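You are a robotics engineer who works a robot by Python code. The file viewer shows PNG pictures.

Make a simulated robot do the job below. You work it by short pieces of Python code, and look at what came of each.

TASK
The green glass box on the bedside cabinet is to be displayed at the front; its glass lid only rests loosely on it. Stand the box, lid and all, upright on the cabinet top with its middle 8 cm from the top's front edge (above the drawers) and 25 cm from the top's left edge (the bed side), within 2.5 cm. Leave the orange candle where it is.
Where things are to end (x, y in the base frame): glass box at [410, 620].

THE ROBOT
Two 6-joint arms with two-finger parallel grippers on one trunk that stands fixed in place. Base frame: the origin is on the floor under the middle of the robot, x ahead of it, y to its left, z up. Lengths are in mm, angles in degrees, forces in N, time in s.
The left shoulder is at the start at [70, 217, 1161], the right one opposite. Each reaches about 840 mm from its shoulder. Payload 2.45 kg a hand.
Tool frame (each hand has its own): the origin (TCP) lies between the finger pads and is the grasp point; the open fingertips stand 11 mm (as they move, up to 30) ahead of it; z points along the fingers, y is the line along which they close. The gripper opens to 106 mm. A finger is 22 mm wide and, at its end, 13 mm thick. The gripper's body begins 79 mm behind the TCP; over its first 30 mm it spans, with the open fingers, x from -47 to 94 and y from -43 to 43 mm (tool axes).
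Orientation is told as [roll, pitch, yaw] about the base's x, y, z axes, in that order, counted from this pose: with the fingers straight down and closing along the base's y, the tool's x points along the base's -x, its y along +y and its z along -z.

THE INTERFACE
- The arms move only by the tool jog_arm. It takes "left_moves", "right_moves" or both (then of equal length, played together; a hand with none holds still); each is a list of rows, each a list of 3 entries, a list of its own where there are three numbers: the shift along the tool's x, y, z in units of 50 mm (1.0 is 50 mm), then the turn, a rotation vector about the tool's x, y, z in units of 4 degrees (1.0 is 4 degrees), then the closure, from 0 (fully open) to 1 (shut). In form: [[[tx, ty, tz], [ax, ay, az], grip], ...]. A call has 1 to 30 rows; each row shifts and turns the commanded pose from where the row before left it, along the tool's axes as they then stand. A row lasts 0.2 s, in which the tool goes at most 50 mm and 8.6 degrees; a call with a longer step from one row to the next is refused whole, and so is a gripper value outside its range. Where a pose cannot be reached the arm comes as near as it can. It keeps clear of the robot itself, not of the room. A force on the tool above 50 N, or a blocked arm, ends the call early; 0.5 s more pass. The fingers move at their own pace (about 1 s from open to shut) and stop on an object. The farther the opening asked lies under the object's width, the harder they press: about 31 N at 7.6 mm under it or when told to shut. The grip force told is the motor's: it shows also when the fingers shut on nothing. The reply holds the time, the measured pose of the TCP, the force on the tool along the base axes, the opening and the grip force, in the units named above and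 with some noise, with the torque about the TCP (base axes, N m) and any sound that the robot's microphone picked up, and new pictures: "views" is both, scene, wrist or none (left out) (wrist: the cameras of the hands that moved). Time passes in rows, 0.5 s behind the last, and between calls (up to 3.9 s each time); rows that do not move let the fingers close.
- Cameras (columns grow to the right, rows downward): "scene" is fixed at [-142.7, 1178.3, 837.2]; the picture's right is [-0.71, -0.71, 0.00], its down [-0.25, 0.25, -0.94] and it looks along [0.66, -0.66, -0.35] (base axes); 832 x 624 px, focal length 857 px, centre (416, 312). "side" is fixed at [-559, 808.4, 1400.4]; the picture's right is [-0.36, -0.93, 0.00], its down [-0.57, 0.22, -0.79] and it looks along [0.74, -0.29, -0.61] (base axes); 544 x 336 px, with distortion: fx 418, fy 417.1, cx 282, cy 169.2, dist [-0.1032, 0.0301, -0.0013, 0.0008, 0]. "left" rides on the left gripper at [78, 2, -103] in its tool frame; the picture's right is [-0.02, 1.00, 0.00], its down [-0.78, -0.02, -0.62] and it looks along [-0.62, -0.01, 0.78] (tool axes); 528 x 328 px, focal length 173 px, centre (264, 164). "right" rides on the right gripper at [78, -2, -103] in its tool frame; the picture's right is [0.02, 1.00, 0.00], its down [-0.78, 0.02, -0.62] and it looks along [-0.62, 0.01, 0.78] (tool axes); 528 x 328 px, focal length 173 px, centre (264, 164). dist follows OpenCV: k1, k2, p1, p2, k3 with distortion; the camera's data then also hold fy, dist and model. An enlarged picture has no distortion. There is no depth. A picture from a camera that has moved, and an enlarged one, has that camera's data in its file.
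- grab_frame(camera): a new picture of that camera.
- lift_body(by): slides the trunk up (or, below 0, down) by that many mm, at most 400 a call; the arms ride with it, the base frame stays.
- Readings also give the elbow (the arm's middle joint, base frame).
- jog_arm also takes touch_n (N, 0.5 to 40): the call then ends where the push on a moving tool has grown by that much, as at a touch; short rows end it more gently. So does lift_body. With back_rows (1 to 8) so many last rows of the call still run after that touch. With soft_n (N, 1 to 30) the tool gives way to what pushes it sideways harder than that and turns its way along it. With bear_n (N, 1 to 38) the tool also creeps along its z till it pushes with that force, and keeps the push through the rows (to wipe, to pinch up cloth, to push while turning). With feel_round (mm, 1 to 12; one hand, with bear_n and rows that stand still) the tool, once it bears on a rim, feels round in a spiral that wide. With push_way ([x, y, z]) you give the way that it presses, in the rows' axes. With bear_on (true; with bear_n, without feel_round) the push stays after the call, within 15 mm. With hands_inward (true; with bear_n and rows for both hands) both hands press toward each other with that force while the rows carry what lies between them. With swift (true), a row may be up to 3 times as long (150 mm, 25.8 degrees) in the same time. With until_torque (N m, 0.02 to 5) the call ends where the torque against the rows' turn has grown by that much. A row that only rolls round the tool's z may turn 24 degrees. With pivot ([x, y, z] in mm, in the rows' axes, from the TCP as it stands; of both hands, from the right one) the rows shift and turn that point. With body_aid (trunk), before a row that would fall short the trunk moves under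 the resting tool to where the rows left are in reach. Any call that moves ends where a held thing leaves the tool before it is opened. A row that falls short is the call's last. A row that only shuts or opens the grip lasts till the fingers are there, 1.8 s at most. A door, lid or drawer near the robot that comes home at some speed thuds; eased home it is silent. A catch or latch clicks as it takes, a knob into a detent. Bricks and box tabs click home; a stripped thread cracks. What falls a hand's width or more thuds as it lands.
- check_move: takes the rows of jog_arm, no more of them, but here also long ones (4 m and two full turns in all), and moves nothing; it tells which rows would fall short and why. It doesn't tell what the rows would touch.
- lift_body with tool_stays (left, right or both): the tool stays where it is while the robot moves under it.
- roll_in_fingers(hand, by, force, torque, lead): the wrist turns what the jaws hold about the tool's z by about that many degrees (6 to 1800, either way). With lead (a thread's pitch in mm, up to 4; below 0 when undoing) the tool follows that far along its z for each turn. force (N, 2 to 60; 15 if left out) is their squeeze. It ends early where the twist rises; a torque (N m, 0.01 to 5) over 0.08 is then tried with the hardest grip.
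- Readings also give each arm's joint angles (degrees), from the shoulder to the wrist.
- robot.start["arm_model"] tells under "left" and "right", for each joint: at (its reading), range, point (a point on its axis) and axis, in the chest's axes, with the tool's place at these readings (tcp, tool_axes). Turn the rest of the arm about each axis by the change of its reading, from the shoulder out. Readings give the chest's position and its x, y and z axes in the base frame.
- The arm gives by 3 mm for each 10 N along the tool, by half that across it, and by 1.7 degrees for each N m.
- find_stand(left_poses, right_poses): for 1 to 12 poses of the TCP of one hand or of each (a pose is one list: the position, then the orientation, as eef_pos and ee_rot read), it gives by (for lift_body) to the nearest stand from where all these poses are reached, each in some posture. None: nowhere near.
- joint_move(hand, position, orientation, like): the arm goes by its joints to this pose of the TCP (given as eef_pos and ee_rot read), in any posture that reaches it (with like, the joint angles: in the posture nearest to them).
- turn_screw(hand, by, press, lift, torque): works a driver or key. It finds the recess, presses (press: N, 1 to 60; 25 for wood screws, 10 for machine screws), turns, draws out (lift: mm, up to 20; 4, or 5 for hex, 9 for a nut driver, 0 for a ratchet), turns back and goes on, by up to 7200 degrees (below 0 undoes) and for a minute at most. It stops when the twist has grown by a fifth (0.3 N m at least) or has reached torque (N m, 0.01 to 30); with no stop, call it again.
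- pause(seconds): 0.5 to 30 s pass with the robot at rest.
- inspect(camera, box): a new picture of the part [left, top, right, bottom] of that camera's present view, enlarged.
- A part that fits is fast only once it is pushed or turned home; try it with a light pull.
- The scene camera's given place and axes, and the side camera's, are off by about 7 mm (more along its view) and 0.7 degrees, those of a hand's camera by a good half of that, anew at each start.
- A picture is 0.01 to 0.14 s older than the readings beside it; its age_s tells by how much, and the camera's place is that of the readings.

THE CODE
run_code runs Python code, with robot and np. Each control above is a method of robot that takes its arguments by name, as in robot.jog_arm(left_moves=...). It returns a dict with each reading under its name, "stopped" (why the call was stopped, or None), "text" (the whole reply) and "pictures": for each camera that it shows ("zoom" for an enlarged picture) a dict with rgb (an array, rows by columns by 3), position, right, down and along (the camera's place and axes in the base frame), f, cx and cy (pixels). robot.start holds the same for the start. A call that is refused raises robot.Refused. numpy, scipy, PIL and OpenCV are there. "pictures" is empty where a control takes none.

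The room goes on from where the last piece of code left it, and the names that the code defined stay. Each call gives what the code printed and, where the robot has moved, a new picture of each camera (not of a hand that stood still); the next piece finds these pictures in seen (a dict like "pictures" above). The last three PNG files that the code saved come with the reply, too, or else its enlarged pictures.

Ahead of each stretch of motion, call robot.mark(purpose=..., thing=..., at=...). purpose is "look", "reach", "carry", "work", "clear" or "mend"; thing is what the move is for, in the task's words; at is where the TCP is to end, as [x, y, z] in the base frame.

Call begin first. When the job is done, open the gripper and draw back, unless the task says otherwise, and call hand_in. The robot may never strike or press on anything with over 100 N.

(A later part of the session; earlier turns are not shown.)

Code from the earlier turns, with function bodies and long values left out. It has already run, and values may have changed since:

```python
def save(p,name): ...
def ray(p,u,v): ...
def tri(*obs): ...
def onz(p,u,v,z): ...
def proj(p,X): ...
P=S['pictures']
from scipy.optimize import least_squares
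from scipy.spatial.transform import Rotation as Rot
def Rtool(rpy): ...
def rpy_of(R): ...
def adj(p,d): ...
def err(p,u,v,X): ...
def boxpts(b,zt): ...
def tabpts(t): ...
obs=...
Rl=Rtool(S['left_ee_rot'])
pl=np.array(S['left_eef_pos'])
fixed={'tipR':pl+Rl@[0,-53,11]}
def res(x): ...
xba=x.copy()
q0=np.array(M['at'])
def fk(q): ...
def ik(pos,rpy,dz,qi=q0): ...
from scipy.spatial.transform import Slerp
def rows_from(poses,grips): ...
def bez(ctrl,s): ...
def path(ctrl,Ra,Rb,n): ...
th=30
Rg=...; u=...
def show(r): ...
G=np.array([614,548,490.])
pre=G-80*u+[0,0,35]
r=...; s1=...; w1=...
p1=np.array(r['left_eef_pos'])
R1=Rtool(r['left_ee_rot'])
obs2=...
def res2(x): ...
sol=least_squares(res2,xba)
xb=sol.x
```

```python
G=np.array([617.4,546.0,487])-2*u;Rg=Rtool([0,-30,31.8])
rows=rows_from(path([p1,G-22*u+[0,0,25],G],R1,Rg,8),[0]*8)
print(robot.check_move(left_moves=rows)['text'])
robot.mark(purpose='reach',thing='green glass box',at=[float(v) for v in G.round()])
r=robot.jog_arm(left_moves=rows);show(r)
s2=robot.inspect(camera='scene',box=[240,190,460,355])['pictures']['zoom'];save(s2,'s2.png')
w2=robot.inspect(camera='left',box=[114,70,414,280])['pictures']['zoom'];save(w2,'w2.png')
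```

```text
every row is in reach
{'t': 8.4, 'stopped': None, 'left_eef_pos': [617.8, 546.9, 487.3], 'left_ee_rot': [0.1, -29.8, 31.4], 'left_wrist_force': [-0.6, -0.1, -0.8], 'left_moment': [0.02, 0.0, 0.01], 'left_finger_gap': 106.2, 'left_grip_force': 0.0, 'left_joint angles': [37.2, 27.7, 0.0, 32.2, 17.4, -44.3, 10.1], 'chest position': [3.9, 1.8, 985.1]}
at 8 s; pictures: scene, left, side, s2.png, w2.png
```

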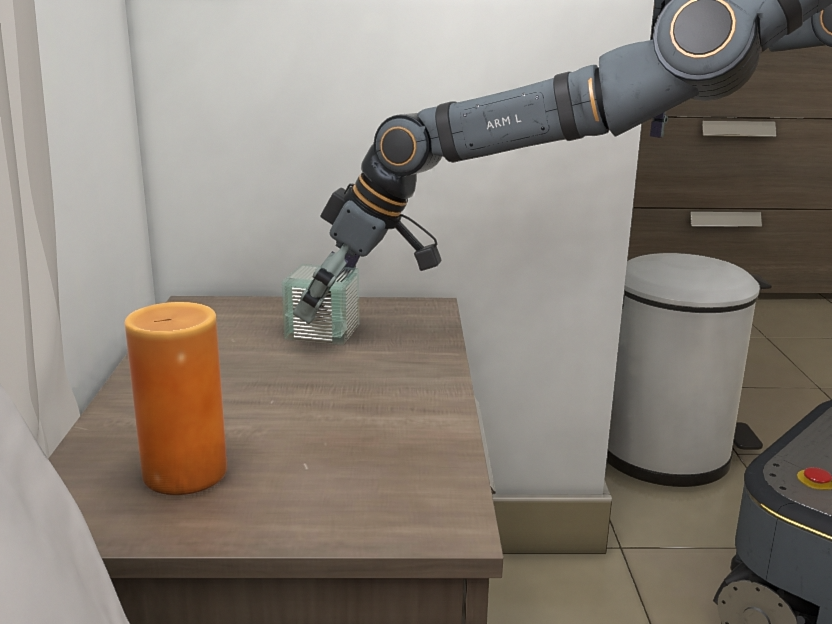

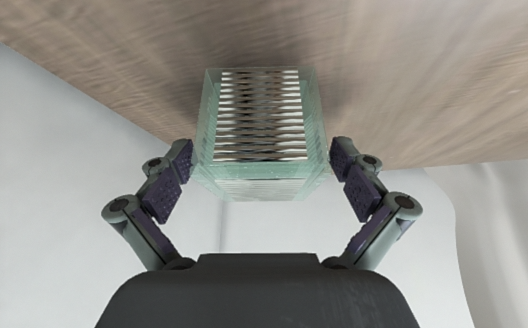

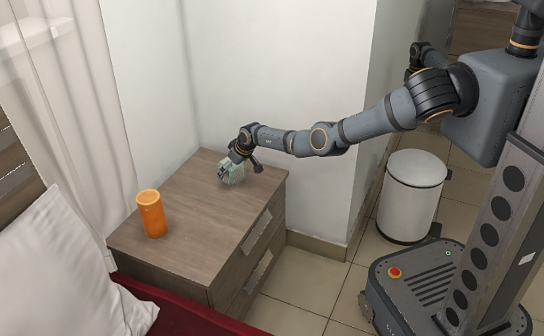

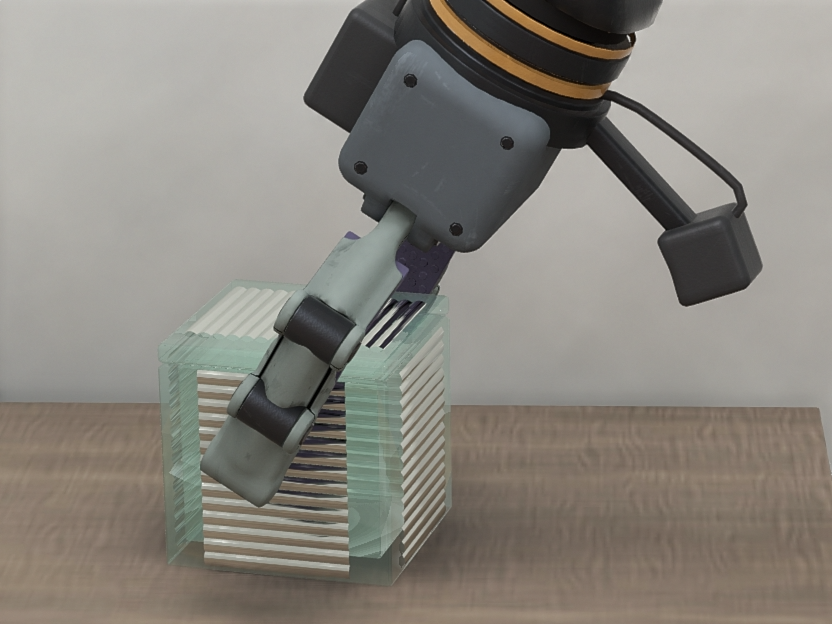

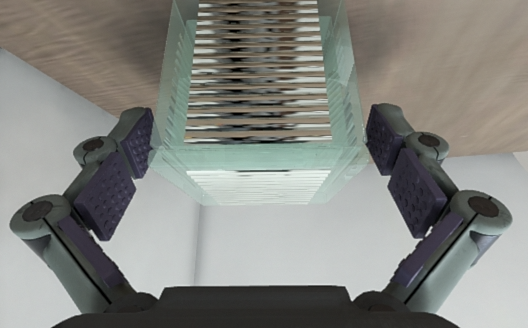

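```python
Z=[0,0,0]
r=robot.jog_arm(left_moves=[[Z,Z,g] for g in (0.25,0.42)]);show(r);print(r['text'])
s3=robot.inspect(camera='scene',box=[240,190,460,355])['pictures']['zoom'];save(s3,'s3.png')
w3=robot.inspect(camera='left',box=[114,50,414,280])['pictures']['zoom'];save(w3,'w3.png')
```

```text
{'t': 9.5, 'stopped': None, 'left_eef_pos': [617.6, 546.6, 487.2], 'left_ee_rot': [0.3, -30.2, 31.4], 'left_wrist_force': [-1.6, 0.6, 1.2], 'left_moment': [0.01, 0.09, -0.01], 'left_finger_gap': 72.0, 'left_grip_force': 30.5, 'left_joint angles': [36.8, 27.6, 0.0, 32.7, 17.1, -44.1, 10.5], 'chest position': [3.6, 1.8, 985.2]}
t: 9.5
left_eef_pos: [617.6, 546.6, 487.2]
left_ee_rot: [0.3, -30.2, 31.4]
left_wrist_force: [-1.6, 0.6, 1.2]
left_mean force: [-0.38, 0.05, 0.25]
left_moment: [0.01, 0.09, -0.01]
left_finger_gap: 72.0
left_grip_force: 30.5
left_joint angles: [36.8, 27.6, 0.0, 32.7, 17.1, -44.1, 10.5]
left_elbow: [249.1, 353.4, 790.8]
right_eef_pos: [639.2, -216.4, 599.4]
right_ee_rot: [-0.1, 0.1, -0.1]
right_wrist_force: [-0.4, -0.4, 0.6]
right_mean force: [0.08, 0.08, 0.16]
right_moment: [-0.02, 0.02, -0.02]
right_finger_gap: 106.3
right_grip_force: 0.1
right_joint angles: [49.0, 0.0, 0.0, 47.3, -0.1, -96.2, 0.0]
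right_elbow: [311.5, -218.2, 813.0]
left joints allow a turn about the tool's z of: [180.0, -160.0]
trunk travel left (down, up): [-459.0, 481.0]
chest position: [3.6, 1.8, 985.2]
chest axes: [[1.0, 0.0001, -0.0035], [-0.0001, 1.0, -0.0009], [0.0035, 0.0009, 1.0]]
at 10 s; pictures: scene, left, side, s3.png, w3.png
```

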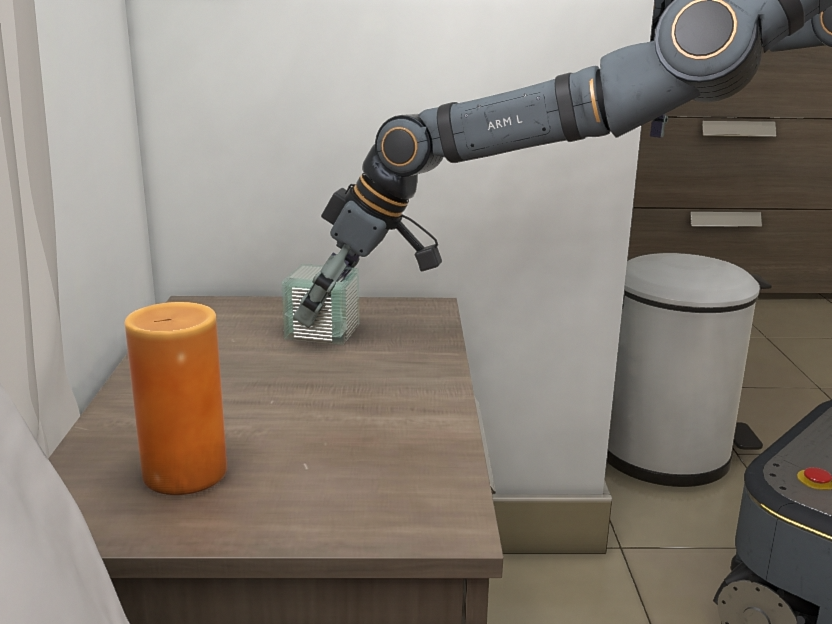

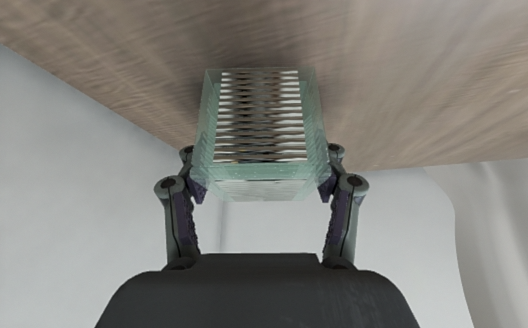

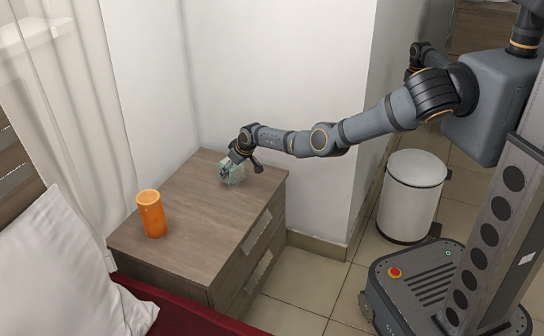

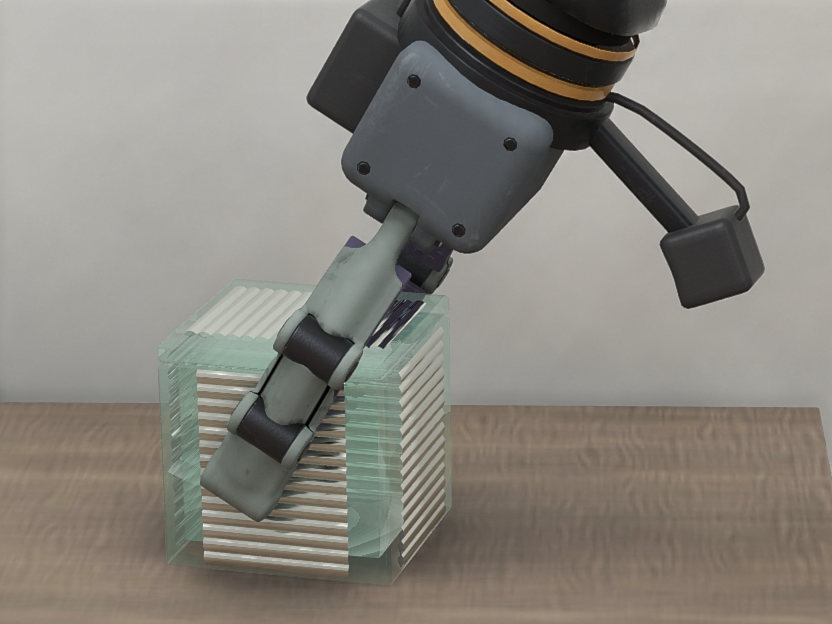

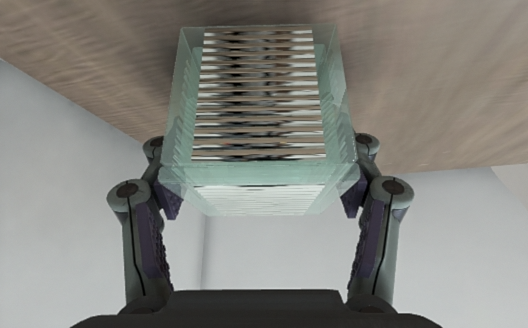

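```python
pg=np.array(r['left_eef_pos']);Rgm=Rtool(r['left_ee_rot'])
robot.mark(purpose='carry',thing='green glass box',at=[410,620,487])
L=pg+[-8,3,28]
r=robot.jog_arm(left_moves=rows_from(path([pg,pg+[0,0,20],L],Rgm,Rgm,5),[0.42]*5));show(r)
s4=robot.inspect(camera='scene',box=[240,190,460,355])['pictures']['zoom'];save(s4,'s4.png')
w4=robot.inspect(camera='left',box=[114,50,414,280])['pictures']['zoom'];save(w4,'w4.png')
```

```text
{'t': 11.6, 'stopped': None, 'left_eef_pos': [611.0, 547.6, 515.1], 'left_ee_rot': [0.3, -30.1, 31.4], 'left_wrist_force': [-0.3, 0.3, -2.7], 'left_moment': [0.0, 0.0, 0.01], 'left_finger_gap': 72.0, 'left_grip_force': 29.8, 'left_joint angles': [29.9, 30.5, 0.0, 47.2, 19.2, -52.1, 14.0], 'chest position': [4.9, 1.4, 985.5]}
at 12 s; pictures: scene, left, side, s4.png, w4.png
```

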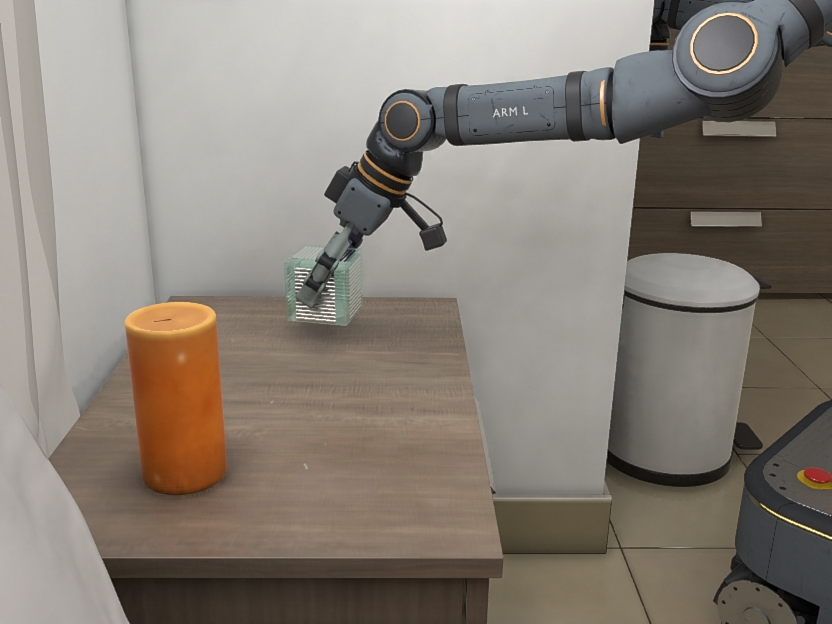

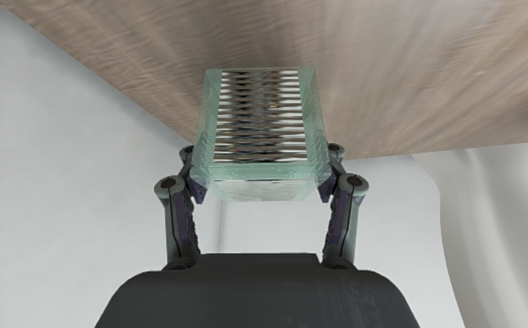

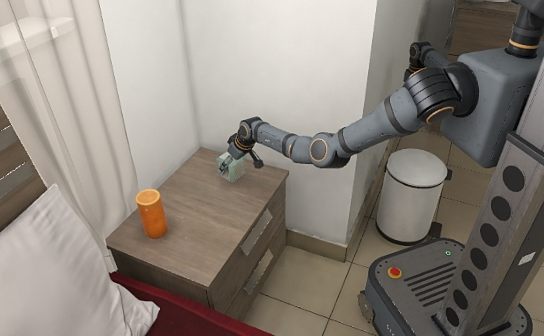

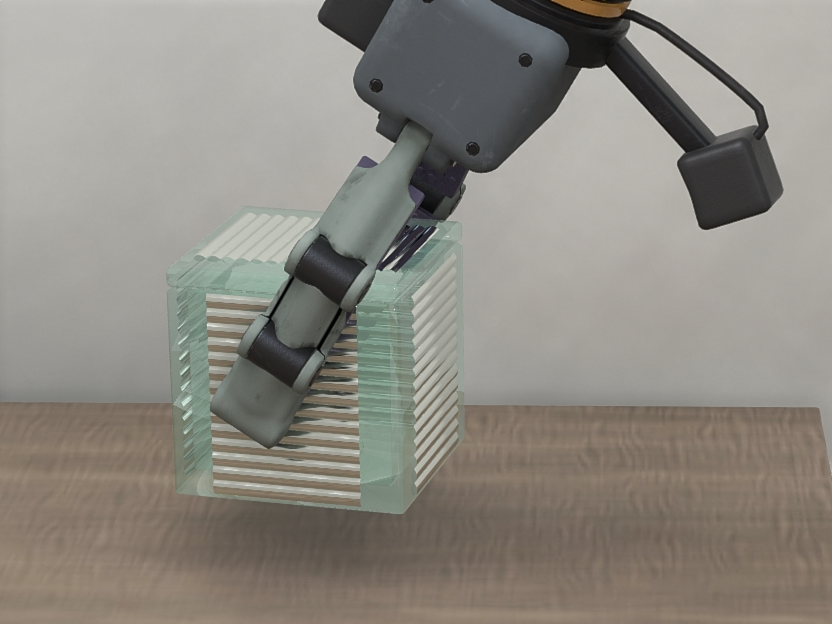

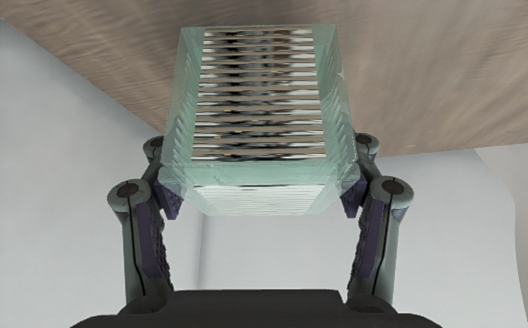

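```python
p=np.array(r['left_eef_pos']);Rc=Rtool(r['left_ee_rot'])
Rz=Rot.from_euler('z',13,degrees=True).as_matrix();Rp=Rz@Rgm
T=np.array([410,620,pg[2]])+Rz@(pg-[617.4,546,pg[2]])
rows=rows_from(path([p,p+(T-p)*[.4,.4,0]+[0,0,8],T+[0,0,36],T+[0,0,8]],Rc,Rp,14),[0.42]*14)
c=robot.check_move(left_moves=rows)['text'];print(c,T)
if 'every row' in c:
    r=robot.jog_arm(left_moves=rows);show(r)
    if not r['stopped']:
        p=np.array(r['left_eef_pos']);Rc=Rtool(r['left_ee_rot'])
        E=T+[0,0,-2.0];sl=Slerp([0,1],Rot.from_matrix([Rc,Rp]));n=6
        ps=[]
        for i in range(n+1):
            s=min(1,i/3);q=p+(E-p)*[s,s,i/n];ps.append((q,sl(s).as_matrix()))
        r=robot.jog_arm(left_moves=rows_from(ps,[0.42]*n),touch_n=2.5);show(r);print(r['text'][:400])
s5=robot.inspect(camera='scene',box=[290,270,510,435])['pictures']['zoom'];save(s5,'s5.png')
```

```text
every row is in reach [410.06 620.63 487.2 ]
{'t': 14.8, 'stopped': None, 'left_eef_pos': [409.6, 621.1, 494.9], 'left_ee_rot': [-0.1, -29.8, 44.7], 'left_wrist_force': [-0.2, 0.1, -3.9], 'left_moment': [0.03, -0.01, 0.01], 'left_finger_gap': 72.0, 'left_grip_force': 29.9, 'left_joint angles': [-18.3, 58.1, 0.0, 79.5, 37.1, -43.6, 49.5], 'chest position': [3.1, 2.1, 985.7]}
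{'t': 16.7, 'stopped': "stopped in row 6 (left hand): the force on the tool changed by as much as was asked; the commanded pose now lies on the row's line, as far along as the tool got", 'left_eef_pos': [409.6, 620.9, 488.8], 'left_ee_rot': [-0.1, -30.3, 44.8], 'left_wrist_force': [0.1, 0.3, -3.6], 'left_moment': [-0.01, 0.02, 0.02], 'left_finger_gap': 72.0, 'left_grip_force': 29.1, 'left_joint angles': [-17.4, 56.4, 0.0, 78.5, 35.5, -43.2, 48.9], 'chest position': [3.1, 2.0, 985.7]}
t: 16.7
left_eef_pos: [409.6, 620.9, 488.8]
left_ee_rot: [-0.1, -30.3, 44.8]
left_wrist_force: [0.1, 0.3, -3.6]
left_moment: [-0.01, 0.02, 0.02]
left_finger_gap: 72.0
left_grip_force: 29.1
left_joint angles: [-17.4, 56.4, 0.0, 78.5, 35.5, -43.2, 48.9]
left_elbow: [49.7, 466.1, 823.1]
right_eef_pos: [639.6, -216.2, 599.2]
right_ee_rot: [-0.1, 0.1, -0.1]
right_wrist_force: [0.3, 0.0, 0.8]
right_mome
at 17 s; pictures: scene, left, side, s5.png
```

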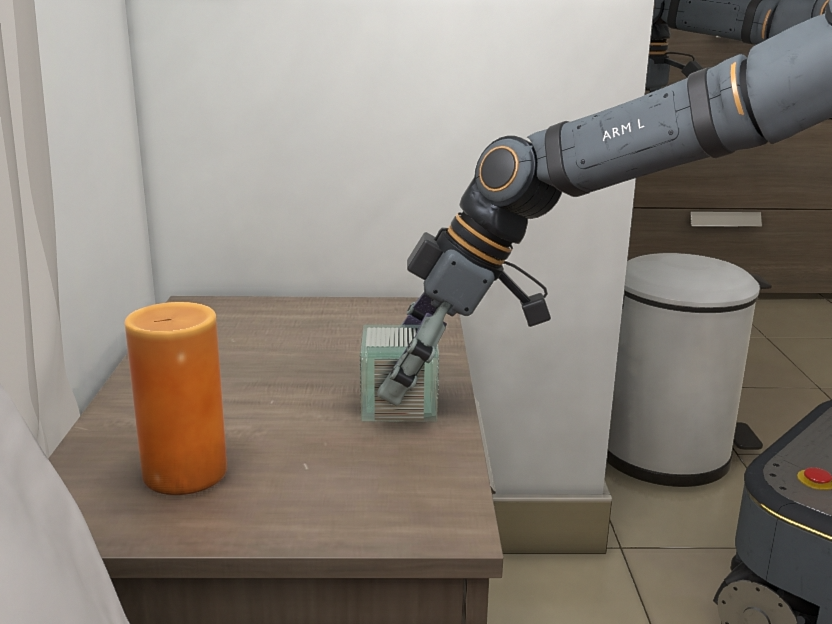

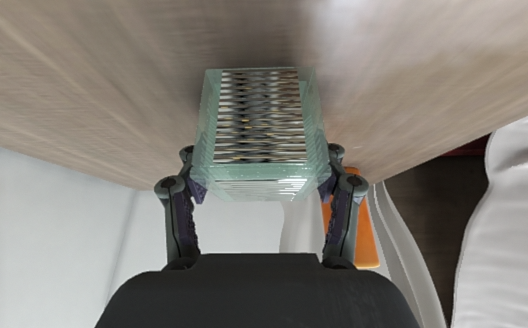

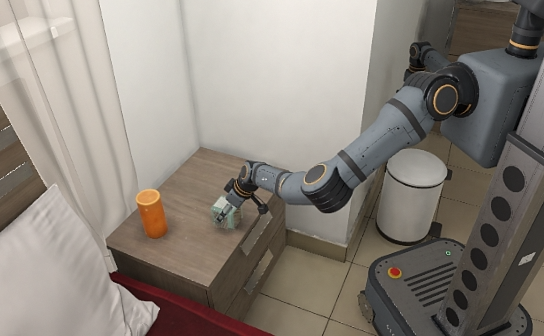

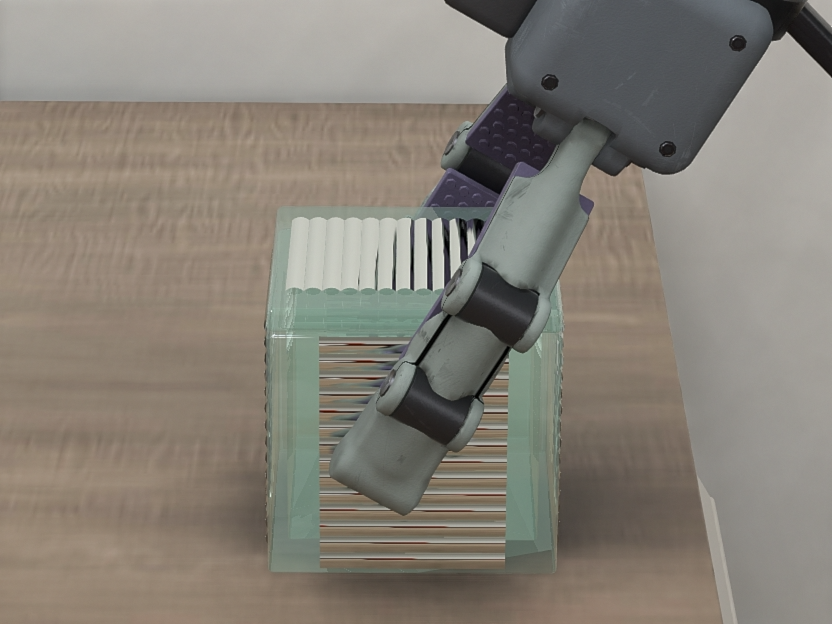

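```python
Rc=Rtool(r['left_ee_rot']);d=list(map(float,Rc.T@[0,0,-1.0]/50))
r=robot.jog_arm(left_moves=[[d,Z,.42],[d,Z,.42],[Z,Z,.42],[Z,Z,.42]]);show(r);print(r.get('left_mean force'))
```

```text
{'t': 17.7, 'stopped': None, 'left_eef_pos': [408.9, 619.9, 487.5], 'left_ee_rot': [0.1, -30.4, 44.6], 'left_wrist_force': [2.0, -0.8, 1.3], 'left_moment': [-0.07, 0.17, 0.01], 'left_finger_gap': 72.0, 'left_grip_force': 30.0, 'left_joint angles': [-17.2, 56.1, 0.0, 78.4, 35.0, -43.4, 48.9], 'chest position': [1.9, 1.7, 986.4]}
[1.17, 0.16, 0.37]
at 18 s; pictures: scene, side
```

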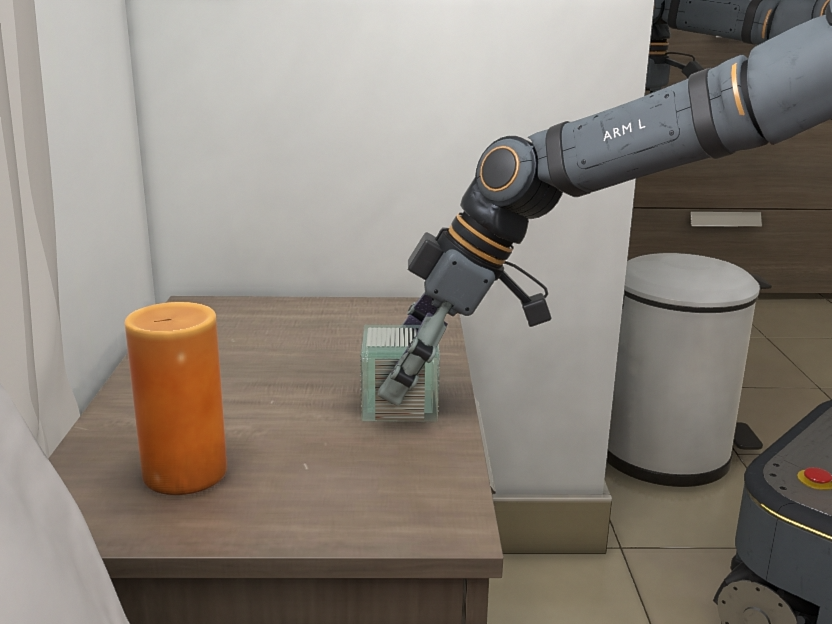

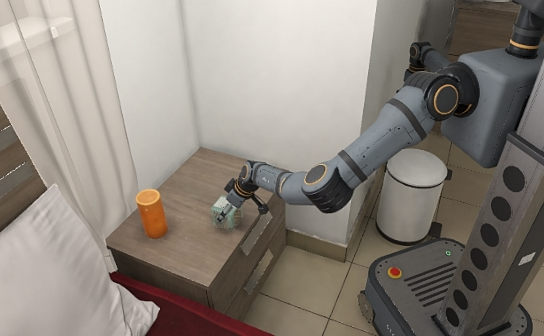

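```python
robot.mark(purpose='clear',thing='green glass box',at=[409,620,662])
r=robot.jog_arm(left_moves=[[Z,Z,0.0]]);show(r)
if r['left_finger_gap']>100 and not r['stopped']:
    r=robot.lift_body(by=175);show(r);print([l for l in r['text'].split('\n') if 'sound' in l or 'heard' in l])
s6=robot.inspect(camera='scene',box=[320,310,480,430])['pictures']['zoom'];save(s6,'s6.png')
d6=robot.inspect(camera='side',box=[180,185,275,245])['pictures']['zoom'];save(d6,'d6.png')
```

```text
{'t': 18.8, 'stopped': None, 'left_eef_pos': [408.5, 620.0, 487.8], 'left_ee_rot': [0.2, -30.0, 44.7], 'left_wrist_force': [0.5, -0.7, 0.2], 'left_moment': [0.01, 0.03, 0.01], 'left_finger_gap': 105.6, 'left_grip_force': 0.1, 'left_joint angles': [-17.2, 56.3, 0.0, 78.5, 35.4, -43.7, 48.8], 'chest position': [1.9, 2.0, 986.4]}
{'t': 21.7, 'stopped': None, 'left_eef_pos': [409.2, 619.4, 662.7], 'left_ee_rot': [0.2, -30.0, 44.7], 'left_wrist_force': [-0.2, 0.1, 0.2], 'left_moment': [-0.01, -0.02, 0.02], 'left_finger_gap': 105.6, 'left_grip_force': 0.1, 'left_joint angles': [-17.0, 56.0, 0.0, 78.3, 35.3, -43.7, 48.6], 'chest position': [3.5, 0.7, 1160.7]}
[]
at 22 s; pictures: scene, right, left, side, s6.png, d6.png
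```

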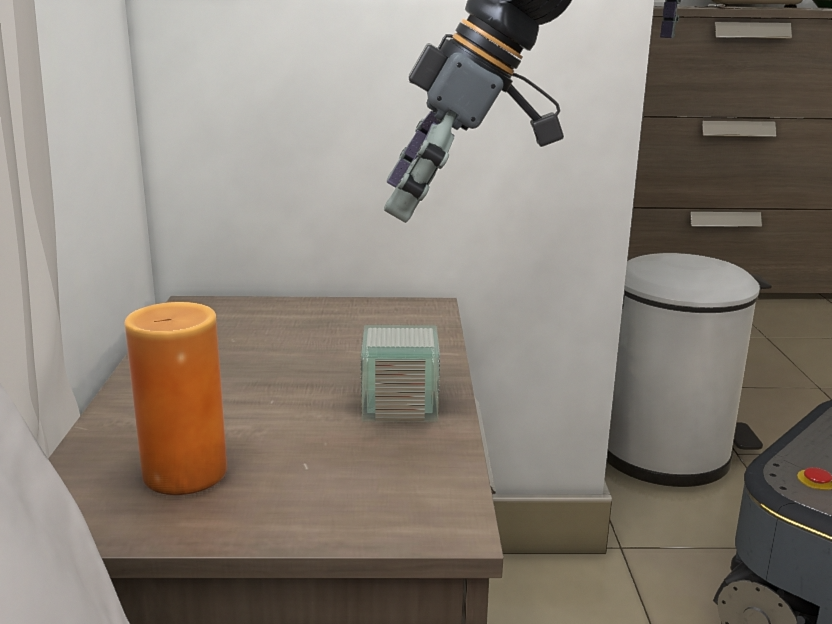

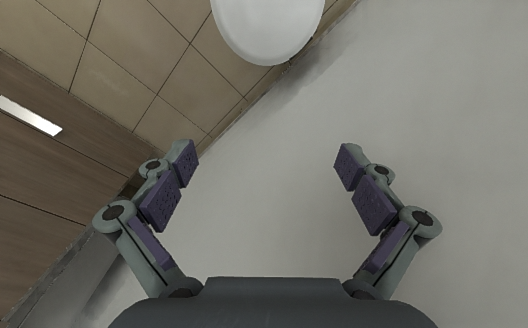

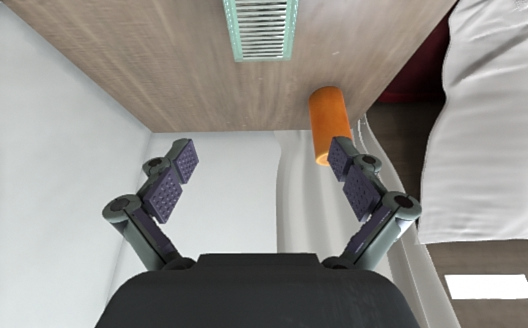

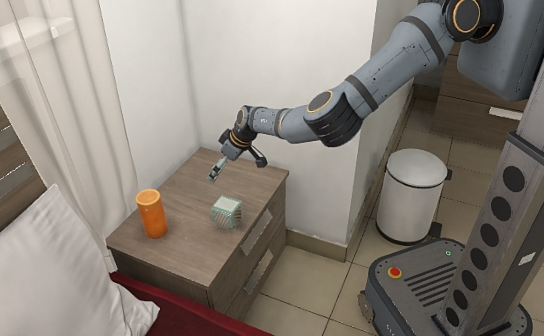

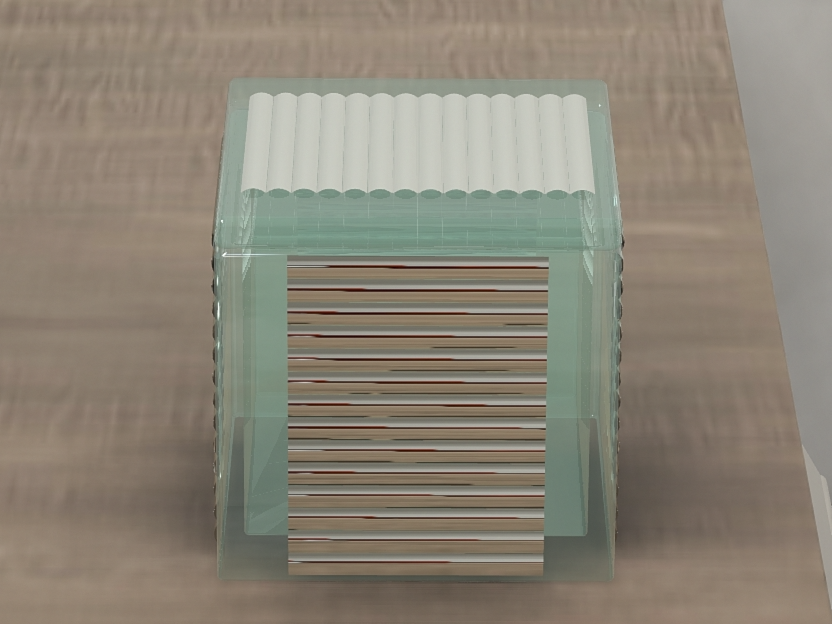

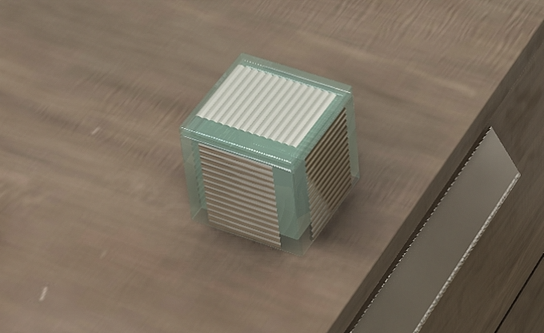

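```python
a=adj(s6,xb[:6]);b=adj(d6,xb[12:18])
cs=[tri((a,214,219),(b,180,127)),tri((a,623,221),(b,297,160)),tri((a,607,81),(b,353,85)),tri((a,229,79),(b,241,53))]
print(cs);c=np.mean([k[0] for k in cs],0);tp=tabpts(xb[18:24])
n=(tp['BL']-tp['FL']);n/=np.linalg.norm(n);e=(tp['FR']-tp['FL']);e/=np.linalg.norm(e)
print(c,'from front',(c-tp['FL'])@n,'from left',(c-tp['FL'])@e)
```

```text
[(array([410.9, 670.6, 513.2]), [0.7, 0.7]), (array([361.1, 615.3, 512.2]), [0.0, 0.0]), (array([408.7, 568.1, 513.3]), [0.1, 0.1]), (array([459.7, 621.9, 513.5]), [0.3, 0.3])]
[410.1  618.98 513.05] from front 78.04089331657384 from left 250.57398934764035
at 22 s; pictures: none, as the robot has not moved
```

Request:
hand_in()

```text
Handed in.
```

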